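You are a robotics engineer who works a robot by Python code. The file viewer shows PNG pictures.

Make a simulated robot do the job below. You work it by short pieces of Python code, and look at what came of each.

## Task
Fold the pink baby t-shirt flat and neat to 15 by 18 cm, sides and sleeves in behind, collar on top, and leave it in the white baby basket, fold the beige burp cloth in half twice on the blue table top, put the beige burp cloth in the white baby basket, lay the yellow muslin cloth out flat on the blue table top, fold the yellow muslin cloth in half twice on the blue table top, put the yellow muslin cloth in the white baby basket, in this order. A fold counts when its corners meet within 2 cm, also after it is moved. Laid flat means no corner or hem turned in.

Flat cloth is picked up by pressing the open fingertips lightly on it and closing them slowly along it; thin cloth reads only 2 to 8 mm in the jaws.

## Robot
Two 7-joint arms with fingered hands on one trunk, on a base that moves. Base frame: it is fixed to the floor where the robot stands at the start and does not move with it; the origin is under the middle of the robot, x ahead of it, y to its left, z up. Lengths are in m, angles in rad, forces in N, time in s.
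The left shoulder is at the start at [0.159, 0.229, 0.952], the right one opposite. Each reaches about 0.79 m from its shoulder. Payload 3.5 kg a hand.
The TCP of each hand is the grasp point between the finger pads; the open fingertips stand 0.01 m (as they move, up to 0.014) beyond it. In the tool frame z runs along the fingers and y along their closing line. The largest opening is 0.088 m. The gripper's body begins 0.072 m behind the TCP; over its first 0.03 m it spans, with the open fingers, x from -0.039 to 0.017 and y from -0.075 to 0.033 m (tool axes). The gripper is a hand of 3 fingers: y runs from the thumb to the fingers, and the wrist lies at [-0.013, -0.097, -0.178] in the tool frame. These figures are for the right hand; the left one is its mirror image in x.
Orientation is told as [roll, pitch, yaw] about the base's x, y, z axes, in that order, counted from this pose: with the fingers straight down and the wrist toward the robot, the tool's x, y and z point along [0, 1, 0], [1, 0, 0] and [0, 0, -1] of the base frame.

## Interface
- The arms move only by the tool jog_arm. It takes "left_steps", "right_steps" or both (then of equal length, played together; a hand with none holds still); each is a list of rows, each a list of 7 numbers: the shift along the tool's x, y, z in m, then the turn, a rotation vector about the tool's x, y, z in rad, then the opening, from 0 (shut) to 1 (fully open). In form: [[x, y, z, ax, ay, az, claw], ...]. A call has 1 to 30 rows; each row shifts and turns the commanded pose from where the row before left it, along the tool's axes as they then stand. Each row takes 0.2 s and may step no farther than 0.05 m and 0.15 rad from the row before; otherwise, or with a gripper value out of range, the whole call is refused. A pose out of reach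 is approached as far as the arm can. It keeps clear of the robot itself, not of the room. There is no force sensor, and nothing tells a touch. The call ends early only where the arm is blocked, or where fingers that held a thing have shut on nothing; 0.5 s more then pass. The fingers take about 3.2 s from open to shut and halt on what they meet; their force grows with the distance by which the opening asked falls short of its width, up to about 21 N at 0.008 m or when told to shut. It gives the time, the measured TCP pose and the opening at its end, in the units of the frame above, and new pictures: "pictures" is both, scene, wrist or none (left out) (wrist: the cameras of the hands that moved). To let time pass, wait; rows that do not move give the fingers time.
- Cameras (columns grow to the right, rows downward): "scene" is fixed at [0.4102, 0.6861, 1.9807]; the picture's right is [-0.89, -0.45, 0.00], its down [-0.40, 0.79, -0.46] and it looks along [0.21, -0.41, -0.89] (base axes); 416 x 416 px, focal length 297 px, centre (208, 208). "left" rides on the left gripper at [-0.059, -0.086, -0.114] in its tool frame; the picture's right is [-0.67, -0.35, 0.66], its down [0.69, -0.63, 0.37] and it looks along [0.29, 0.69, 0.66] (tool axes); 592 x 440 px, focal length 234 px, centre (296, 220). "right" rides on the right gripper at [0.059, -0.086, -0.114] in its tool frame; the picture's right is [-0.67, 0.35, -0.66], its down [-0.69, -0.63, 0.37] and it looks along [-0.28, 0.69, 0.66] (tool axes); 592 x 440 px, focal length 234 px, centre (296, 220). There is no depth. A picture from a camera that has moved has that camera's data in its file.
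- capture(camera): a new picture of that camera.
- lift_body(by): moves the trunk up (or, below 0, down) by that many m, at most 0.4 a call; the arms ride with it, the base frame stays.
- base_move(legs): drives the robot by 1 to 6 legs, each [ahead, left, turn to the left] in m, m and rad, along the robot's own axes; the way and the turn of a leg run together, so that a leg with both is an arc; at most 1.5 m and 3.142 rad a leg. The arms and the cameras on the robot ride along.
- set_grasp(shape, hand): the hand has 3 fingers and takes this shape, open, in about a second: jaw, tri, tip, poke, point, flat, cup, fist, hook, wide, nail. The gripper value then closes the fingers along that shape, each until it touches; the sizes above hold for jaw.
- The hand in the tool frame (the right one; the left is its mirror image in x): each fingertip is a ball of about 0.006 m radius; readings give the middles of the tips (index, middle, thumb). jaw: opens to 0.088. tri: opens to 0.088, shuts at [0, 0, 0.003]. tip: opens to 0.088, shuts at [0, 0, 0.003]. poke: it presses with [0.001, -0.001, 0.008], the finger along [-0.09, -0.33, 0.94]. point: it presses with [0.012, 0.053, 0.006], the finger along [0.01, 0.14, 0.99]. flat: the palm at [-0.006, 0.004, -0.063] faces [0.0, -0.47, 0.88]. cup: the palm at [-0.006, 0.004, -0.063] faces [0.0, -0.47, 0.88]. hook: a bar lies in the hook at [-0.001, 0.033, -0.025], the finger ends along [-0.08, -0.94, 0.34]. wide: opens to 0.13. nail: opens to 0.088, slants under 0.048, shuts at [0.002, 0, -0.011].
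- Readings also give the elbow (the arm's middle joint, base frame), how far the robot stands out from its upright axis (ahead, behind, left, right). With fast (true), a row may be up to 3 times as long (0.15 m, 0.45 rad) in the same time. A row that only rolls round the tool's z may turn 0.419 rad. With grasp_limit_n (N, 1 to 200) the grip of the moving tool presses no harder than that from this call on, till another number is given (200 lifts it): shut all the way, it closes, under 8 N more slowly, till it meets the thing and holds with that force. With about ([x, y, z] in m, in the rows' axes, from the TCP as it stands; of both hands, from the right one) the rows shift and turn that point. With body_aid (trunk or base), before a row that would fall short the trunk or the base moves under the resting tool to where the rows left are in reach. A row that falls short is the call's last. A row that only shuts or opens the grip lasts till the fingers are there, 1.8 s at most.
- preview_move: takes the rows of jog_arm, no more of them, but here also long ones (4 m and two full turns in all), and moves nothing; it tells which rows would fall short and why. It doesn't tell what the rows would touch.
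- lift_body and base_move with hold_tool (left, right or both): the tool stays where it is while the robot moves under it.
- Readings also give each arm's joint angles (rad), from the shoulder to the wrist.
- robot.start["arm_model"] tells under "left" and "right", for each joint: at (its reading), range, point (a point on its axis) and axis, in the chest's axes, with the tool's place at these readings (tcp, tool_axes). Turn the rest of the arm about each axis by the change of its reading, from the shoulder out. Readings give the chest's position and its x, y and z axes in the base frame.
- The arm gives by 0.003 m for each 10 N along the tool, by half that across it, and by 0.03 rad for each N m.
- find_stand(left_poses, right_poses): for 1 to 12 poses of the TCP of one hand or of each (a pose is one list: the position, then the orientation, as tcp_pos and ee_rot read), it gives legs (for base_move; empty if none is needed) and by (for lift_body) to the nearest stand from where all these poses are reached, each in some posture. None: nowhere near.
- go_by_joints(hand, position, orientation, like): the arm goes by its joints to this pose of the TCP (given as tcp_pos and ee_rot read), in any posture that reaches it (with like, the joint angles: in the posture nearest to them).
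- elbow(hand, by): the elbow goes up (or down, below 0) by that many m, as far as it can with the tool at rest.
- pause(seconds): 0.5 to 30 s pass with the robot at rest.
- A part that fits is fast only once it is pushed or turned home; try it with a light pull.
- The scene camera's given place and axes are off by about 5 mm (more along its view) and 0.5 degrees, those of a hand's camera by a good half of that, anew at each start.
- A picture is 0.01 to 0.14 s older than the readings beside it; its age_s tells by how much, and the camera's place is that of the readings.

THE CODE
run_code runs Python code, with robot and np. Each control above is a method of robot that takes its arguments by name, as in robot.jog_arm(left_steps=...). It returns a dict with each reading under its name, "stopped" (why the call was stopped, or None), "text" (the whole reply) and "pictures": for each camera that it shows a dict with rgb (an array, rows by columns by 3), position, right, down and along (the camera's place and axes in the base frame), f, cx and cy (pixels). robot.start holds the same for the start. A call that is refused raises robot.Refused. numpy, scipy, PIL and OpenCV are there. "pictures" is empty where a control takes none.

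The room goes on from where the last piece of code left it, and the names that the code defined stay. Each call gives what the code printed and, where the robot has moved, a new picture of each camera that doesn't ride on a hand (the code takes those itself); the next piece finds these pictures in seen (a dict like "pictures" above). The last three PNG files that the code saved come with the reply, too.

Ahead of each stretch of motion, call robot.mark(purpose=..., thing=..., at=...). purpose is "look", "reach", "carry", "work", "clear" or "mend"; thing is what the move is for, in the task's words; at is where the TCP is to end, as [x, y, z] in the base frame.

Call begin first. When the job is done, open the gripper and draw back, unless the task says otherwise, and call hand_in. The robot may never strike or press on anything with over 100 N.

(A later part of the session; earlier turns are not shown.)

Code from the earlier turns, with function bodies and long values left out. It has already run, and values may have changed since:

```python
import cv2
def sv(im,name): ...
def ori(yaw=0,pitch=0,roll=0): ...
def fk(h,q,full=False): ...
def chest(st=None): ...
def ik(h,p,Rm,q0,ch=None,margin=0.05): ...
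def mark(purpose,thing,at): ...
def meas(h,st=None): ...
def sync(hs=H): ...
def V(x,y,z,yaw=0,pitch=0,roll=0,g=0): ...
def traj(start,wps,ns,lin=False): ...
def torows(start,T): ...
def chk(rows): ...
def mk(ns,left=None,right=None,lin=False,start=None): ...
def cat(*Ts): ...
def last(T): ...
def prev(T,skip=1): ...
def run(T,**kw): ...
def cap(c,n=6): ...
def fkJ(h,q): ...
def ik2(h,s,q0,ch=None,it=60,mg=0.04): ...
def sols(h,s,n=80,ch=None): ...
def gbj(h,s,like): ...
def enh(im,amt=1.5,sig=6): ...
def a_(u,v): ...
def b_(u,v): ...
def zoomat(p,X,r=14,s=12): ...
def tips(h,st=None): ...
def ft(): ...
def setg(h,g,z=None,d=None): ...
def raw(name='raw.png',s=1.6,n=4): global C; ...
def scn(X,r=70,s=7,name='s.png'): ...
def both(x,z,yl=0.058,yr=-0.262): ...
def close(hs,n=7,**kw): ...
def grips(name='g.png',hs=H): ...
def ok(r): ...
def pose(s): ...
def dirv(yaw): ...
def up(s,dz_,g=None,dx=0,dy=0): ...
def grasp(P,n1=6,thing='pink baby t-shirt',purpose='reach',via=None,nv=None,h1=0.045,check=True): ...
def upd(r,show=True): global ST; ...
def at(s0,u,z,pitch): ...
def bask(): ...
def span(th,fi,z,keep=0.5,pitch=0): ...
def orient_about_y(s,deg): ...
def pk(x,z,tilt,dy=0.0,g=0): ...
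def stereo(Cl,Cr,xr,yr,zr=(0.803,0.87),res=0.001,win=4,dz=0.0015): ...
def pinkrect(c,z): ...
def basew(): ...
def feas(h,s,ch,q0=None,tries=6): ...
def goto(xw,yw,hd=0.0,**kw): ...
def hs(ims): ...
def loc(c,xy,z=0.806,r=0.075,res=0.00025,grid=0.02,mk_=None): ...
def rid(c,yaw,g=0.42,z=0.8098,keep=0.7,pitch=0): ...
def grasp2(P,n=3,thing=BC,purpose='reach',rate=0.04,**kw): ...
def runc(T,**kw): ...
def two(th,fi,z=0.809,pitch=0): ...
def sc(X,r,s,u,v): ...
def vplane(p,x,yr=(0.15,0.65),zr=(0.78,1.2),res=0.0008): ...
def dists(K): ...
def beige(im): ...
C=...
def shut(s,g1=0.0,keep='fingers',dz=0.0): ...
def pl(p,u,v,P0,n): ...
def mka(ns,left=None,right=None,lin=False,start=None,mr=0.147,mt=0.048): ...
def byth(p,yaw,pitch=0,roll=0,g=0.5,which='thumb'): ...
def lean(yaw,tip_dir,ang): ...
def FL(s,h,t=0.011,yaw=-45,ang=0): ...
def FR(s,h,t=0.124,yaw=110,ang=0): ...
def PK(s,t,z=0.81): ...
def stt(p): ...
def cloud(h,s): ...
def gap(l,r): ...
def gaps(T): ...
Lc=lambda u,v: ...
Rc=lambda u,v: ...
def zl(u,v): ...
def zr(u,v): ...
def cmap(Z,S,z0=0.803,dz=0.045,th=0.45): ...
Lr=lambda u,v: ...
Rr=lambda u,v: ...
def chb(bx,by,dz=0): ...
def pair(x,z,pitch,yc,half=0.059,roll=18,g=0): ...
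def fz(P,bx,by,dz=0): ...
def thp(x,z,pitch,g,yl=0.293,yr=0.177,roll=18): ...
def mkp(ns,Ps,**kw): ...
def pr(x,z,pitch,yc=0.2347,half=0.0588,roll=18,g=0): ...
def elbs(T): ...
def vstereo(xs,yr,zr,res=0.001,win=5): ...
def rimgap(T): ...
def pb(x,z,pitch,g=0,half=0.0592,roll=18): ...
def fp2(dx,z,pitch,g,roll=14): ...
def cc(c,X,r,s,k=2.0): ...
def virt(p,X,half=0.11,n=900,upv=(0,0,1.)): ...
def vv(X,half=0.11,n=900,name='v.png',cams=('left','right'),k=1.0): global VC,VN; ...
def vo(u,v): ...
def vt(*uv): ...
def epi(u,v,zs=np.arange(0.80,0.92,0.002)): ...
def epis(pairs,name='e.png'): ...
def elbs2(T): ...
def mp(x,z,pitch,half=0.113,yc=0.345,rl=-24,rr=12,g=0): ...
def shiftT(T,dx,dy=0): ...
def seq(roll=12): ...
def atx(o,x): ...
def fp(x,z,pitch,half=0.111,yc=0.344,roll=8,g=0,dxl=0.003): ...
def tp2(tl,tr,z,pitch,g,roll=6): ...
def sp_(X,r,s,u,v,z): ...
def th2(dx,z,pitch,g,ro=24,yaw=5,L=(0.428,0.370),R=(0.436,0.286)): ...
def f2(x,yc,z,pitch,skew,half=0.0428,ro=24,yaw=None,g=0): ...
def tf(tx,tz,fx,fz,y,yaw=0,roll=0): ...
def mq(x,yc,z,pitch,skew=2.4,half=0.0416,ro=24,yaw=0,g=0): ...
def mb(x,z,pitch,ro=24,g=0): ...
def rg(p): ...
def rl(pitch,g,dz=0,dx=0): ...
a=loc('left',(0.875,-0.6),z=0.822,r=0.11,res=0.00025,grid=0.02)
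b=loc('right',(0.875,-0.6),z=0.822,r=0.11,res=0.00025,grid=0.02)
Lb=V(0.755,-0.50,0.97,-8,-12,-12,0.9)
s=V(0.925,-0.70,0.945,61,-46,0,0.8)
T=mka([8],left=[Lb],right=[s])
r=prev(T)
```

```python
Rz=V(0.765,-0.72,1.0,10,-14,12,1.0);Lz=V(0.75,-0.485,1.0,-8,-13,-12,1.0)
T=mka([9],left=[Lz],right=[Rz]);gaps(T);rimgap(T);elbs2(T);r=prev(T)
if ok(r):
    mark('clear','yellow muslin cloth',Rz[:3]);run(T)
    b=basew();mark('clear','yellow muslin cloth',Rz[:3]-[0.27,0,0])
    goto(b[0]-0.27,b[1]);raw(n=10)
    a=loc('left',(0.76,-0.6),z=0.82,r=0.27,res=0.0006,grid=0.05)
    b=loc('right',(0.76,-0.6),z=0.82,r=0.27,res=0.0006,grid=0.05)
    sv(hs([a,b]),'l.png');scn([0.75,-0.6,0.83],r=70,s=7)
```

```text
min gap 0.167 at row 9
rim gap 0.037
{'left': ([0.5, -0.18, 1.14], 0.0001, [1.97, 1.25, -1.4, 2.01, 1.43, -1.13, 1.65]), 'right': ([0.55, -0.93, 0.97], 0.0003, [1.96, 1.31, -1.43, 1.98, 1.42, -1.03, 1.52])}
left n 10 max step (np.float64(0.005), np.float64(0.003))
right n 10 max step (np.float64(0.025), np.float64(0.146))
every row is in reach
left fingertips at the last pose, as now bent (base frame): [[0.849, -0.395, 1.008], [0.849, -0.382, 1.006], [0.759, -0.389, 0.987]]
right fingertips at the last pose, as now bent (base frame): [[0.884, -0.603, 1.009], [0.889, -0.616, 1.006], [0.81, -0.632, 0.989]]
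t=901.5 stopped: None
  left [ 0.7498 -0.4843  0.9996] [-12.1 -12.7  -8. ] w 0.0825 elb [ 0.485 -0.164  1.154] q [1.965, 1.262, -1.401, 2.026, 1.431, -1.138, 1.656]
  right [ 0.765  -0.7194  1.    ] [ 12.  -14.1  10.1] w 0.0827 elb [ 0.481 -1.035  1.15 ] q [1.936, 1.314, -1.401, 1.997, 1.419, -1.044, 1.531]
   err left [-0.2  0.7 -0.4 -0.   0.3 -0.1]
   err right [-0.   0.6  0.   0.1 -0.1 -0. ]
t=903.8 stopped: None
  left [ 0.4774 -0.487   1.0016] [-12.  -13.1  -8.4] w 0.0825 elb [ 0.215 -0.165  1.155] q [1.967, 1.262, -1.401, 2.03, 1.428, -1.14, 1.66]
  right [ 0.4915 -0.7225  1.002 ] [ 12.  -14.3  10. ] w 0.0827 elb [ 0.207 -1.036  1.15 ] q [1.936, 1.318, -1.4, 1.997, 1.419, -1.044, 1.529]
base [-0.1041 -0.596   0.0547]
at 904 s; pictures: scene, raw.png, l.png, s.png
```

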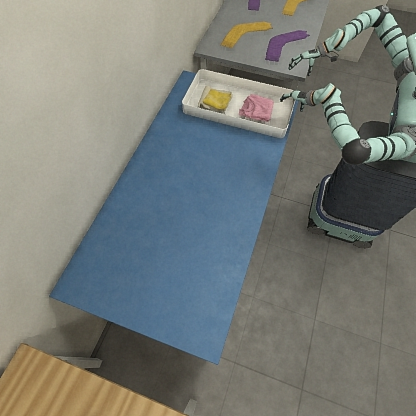

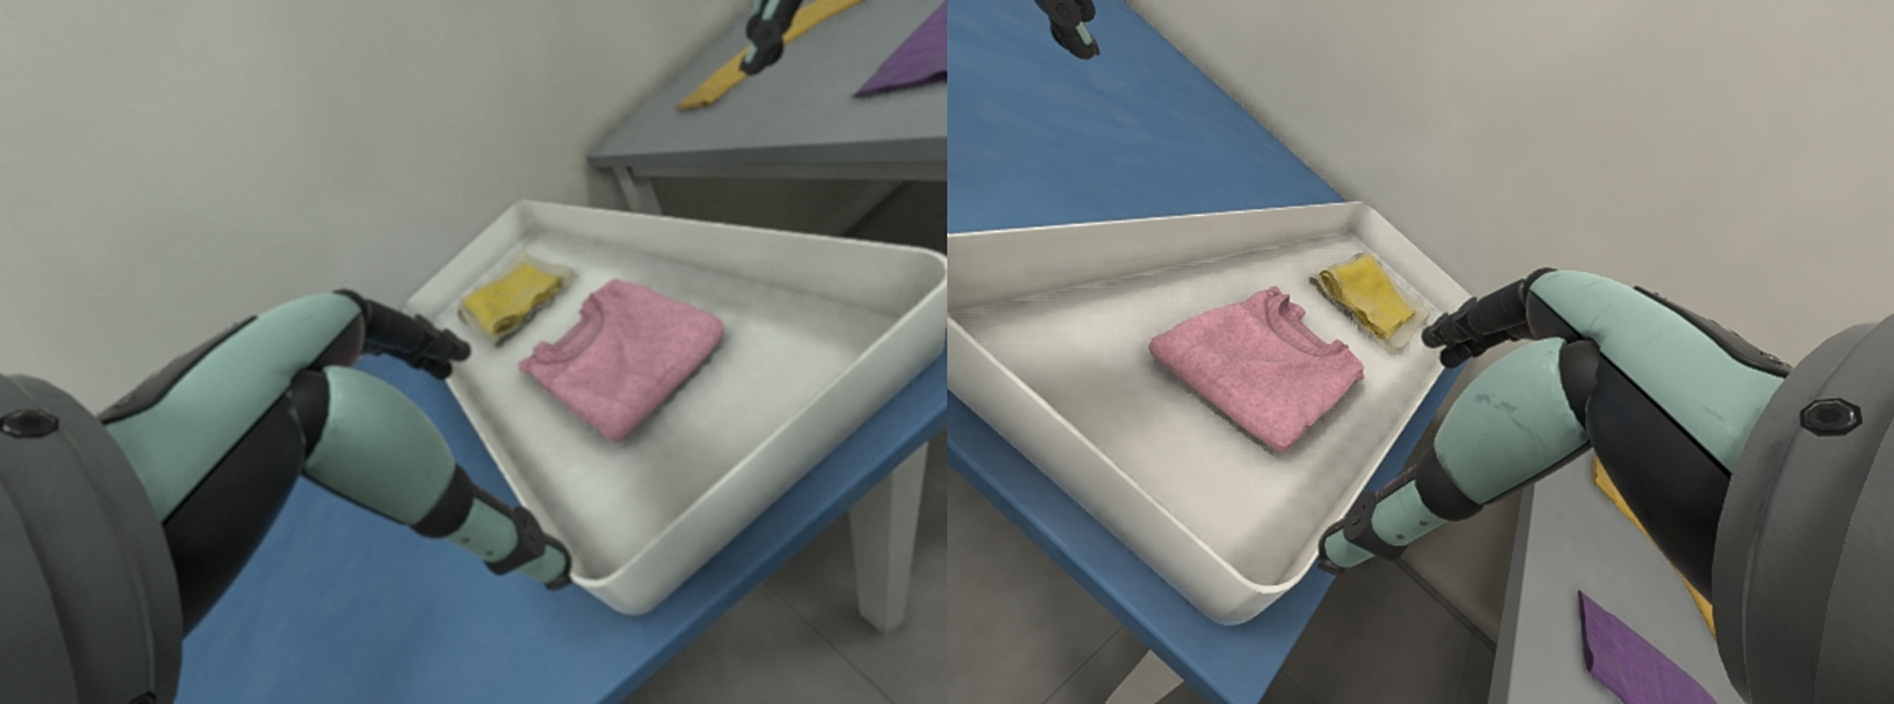

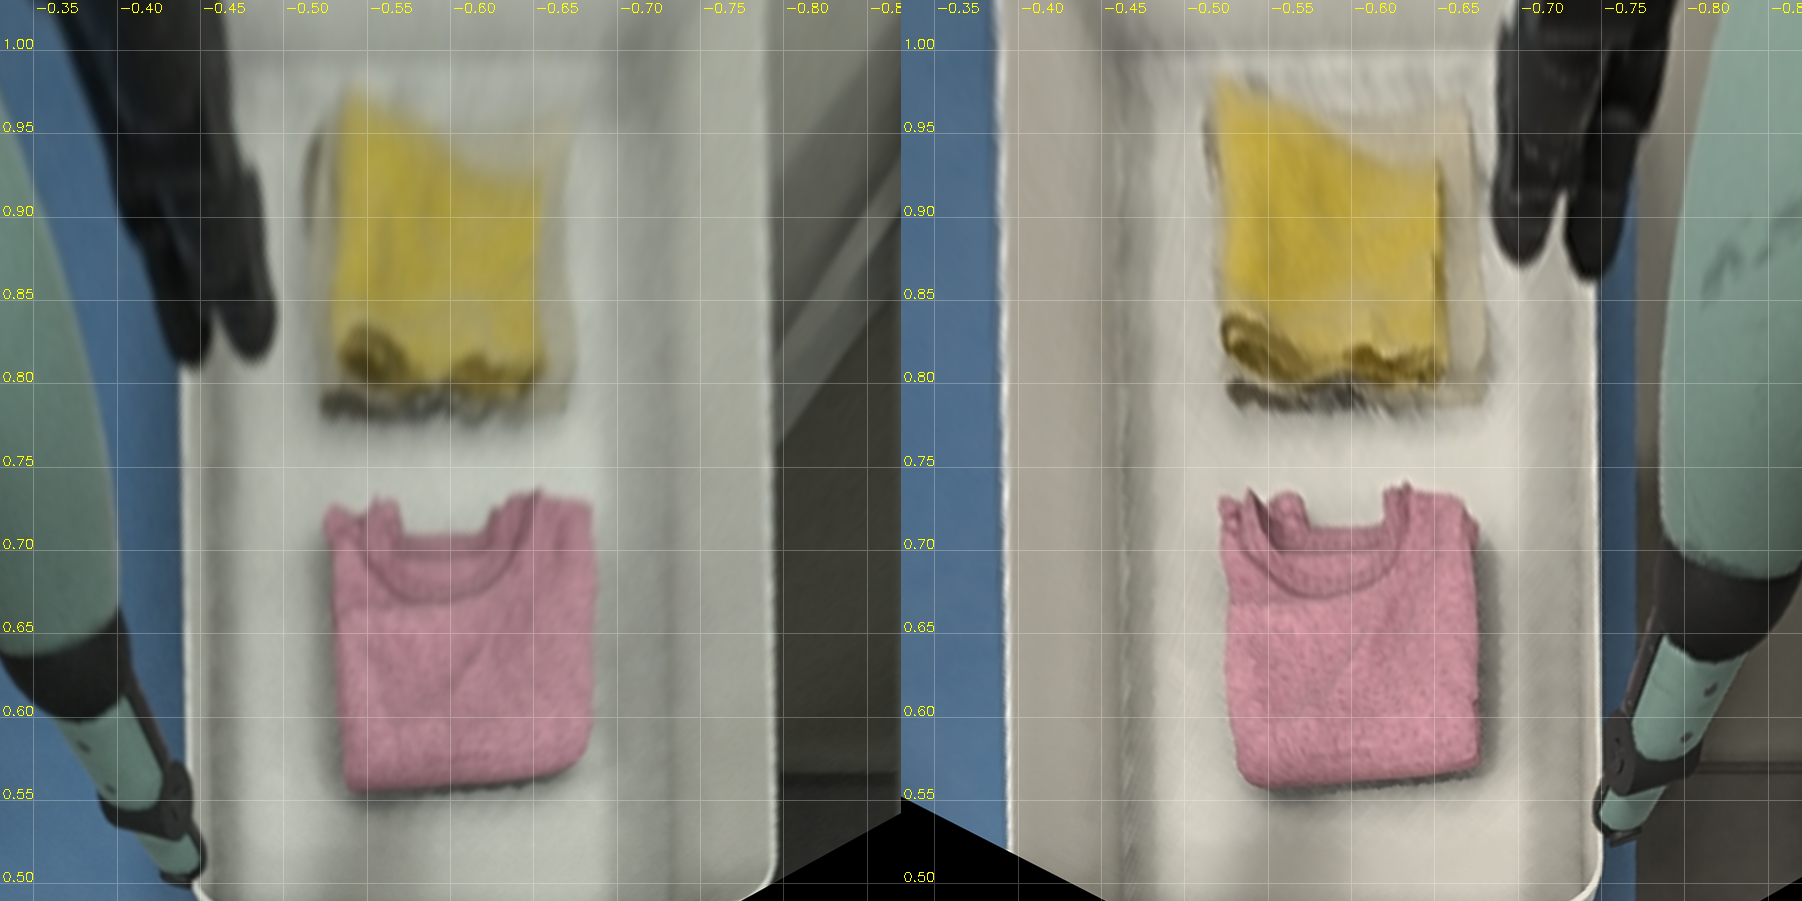

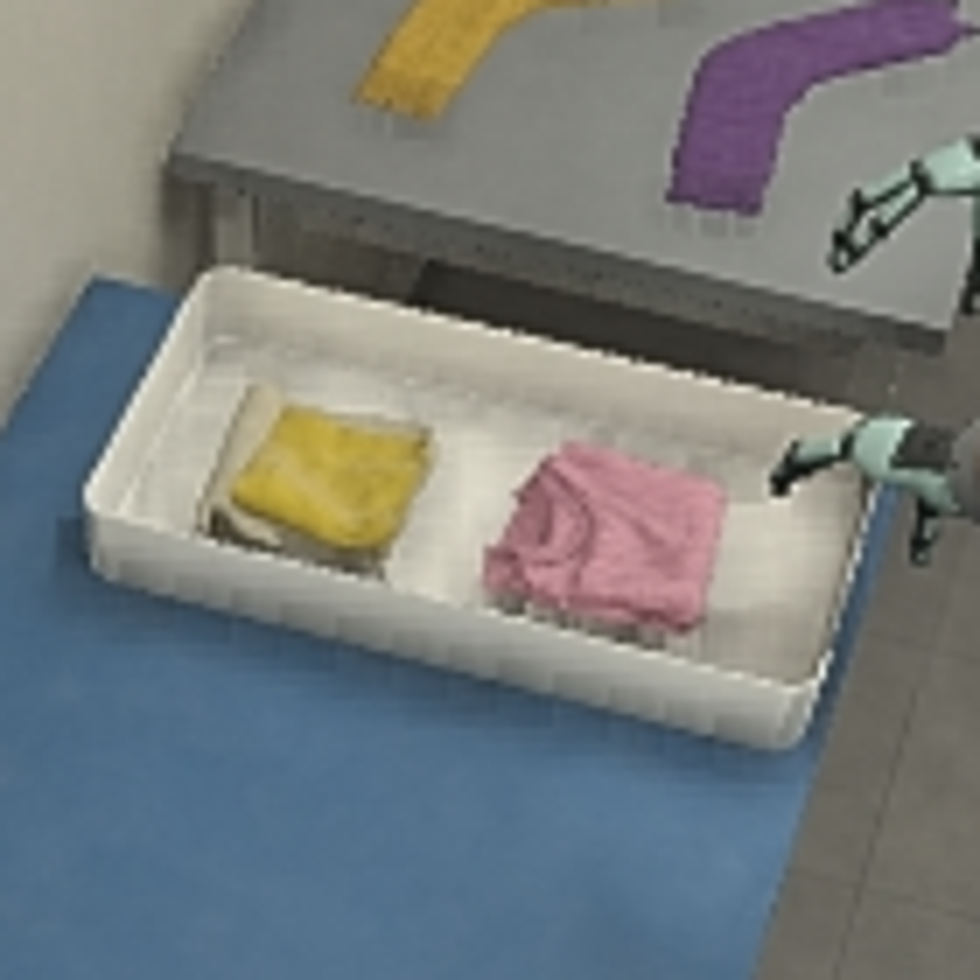

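```python
a=robot.start['pictures']['scene']['rgb'];b=C['scene']['rgb']
sv(cv2.resize(np.hstack([a[:220,130:350],np.asarray(b,dtype=np.uint8)[:220,130:350]]),None,fx=4,fy=4,interpolation=cv2.INTER_CUBIC),'cmp.png')
```

```text
at 904 s; pictures: cmp.png
```

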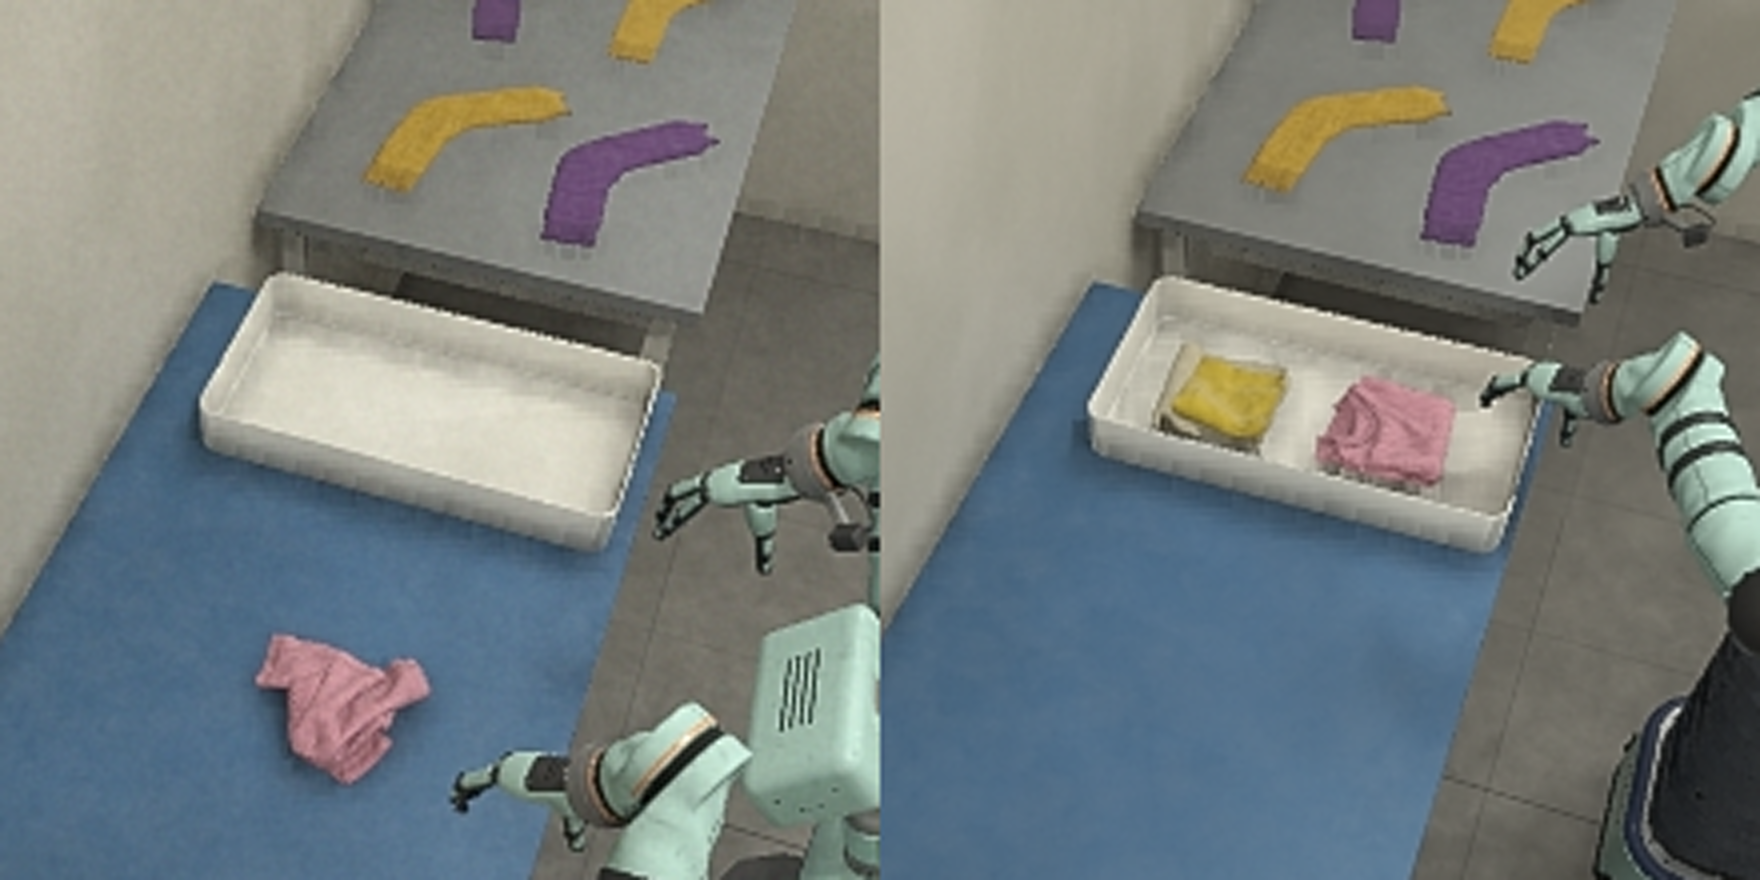

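Request:
hand_in()

```text
Handed in.
```

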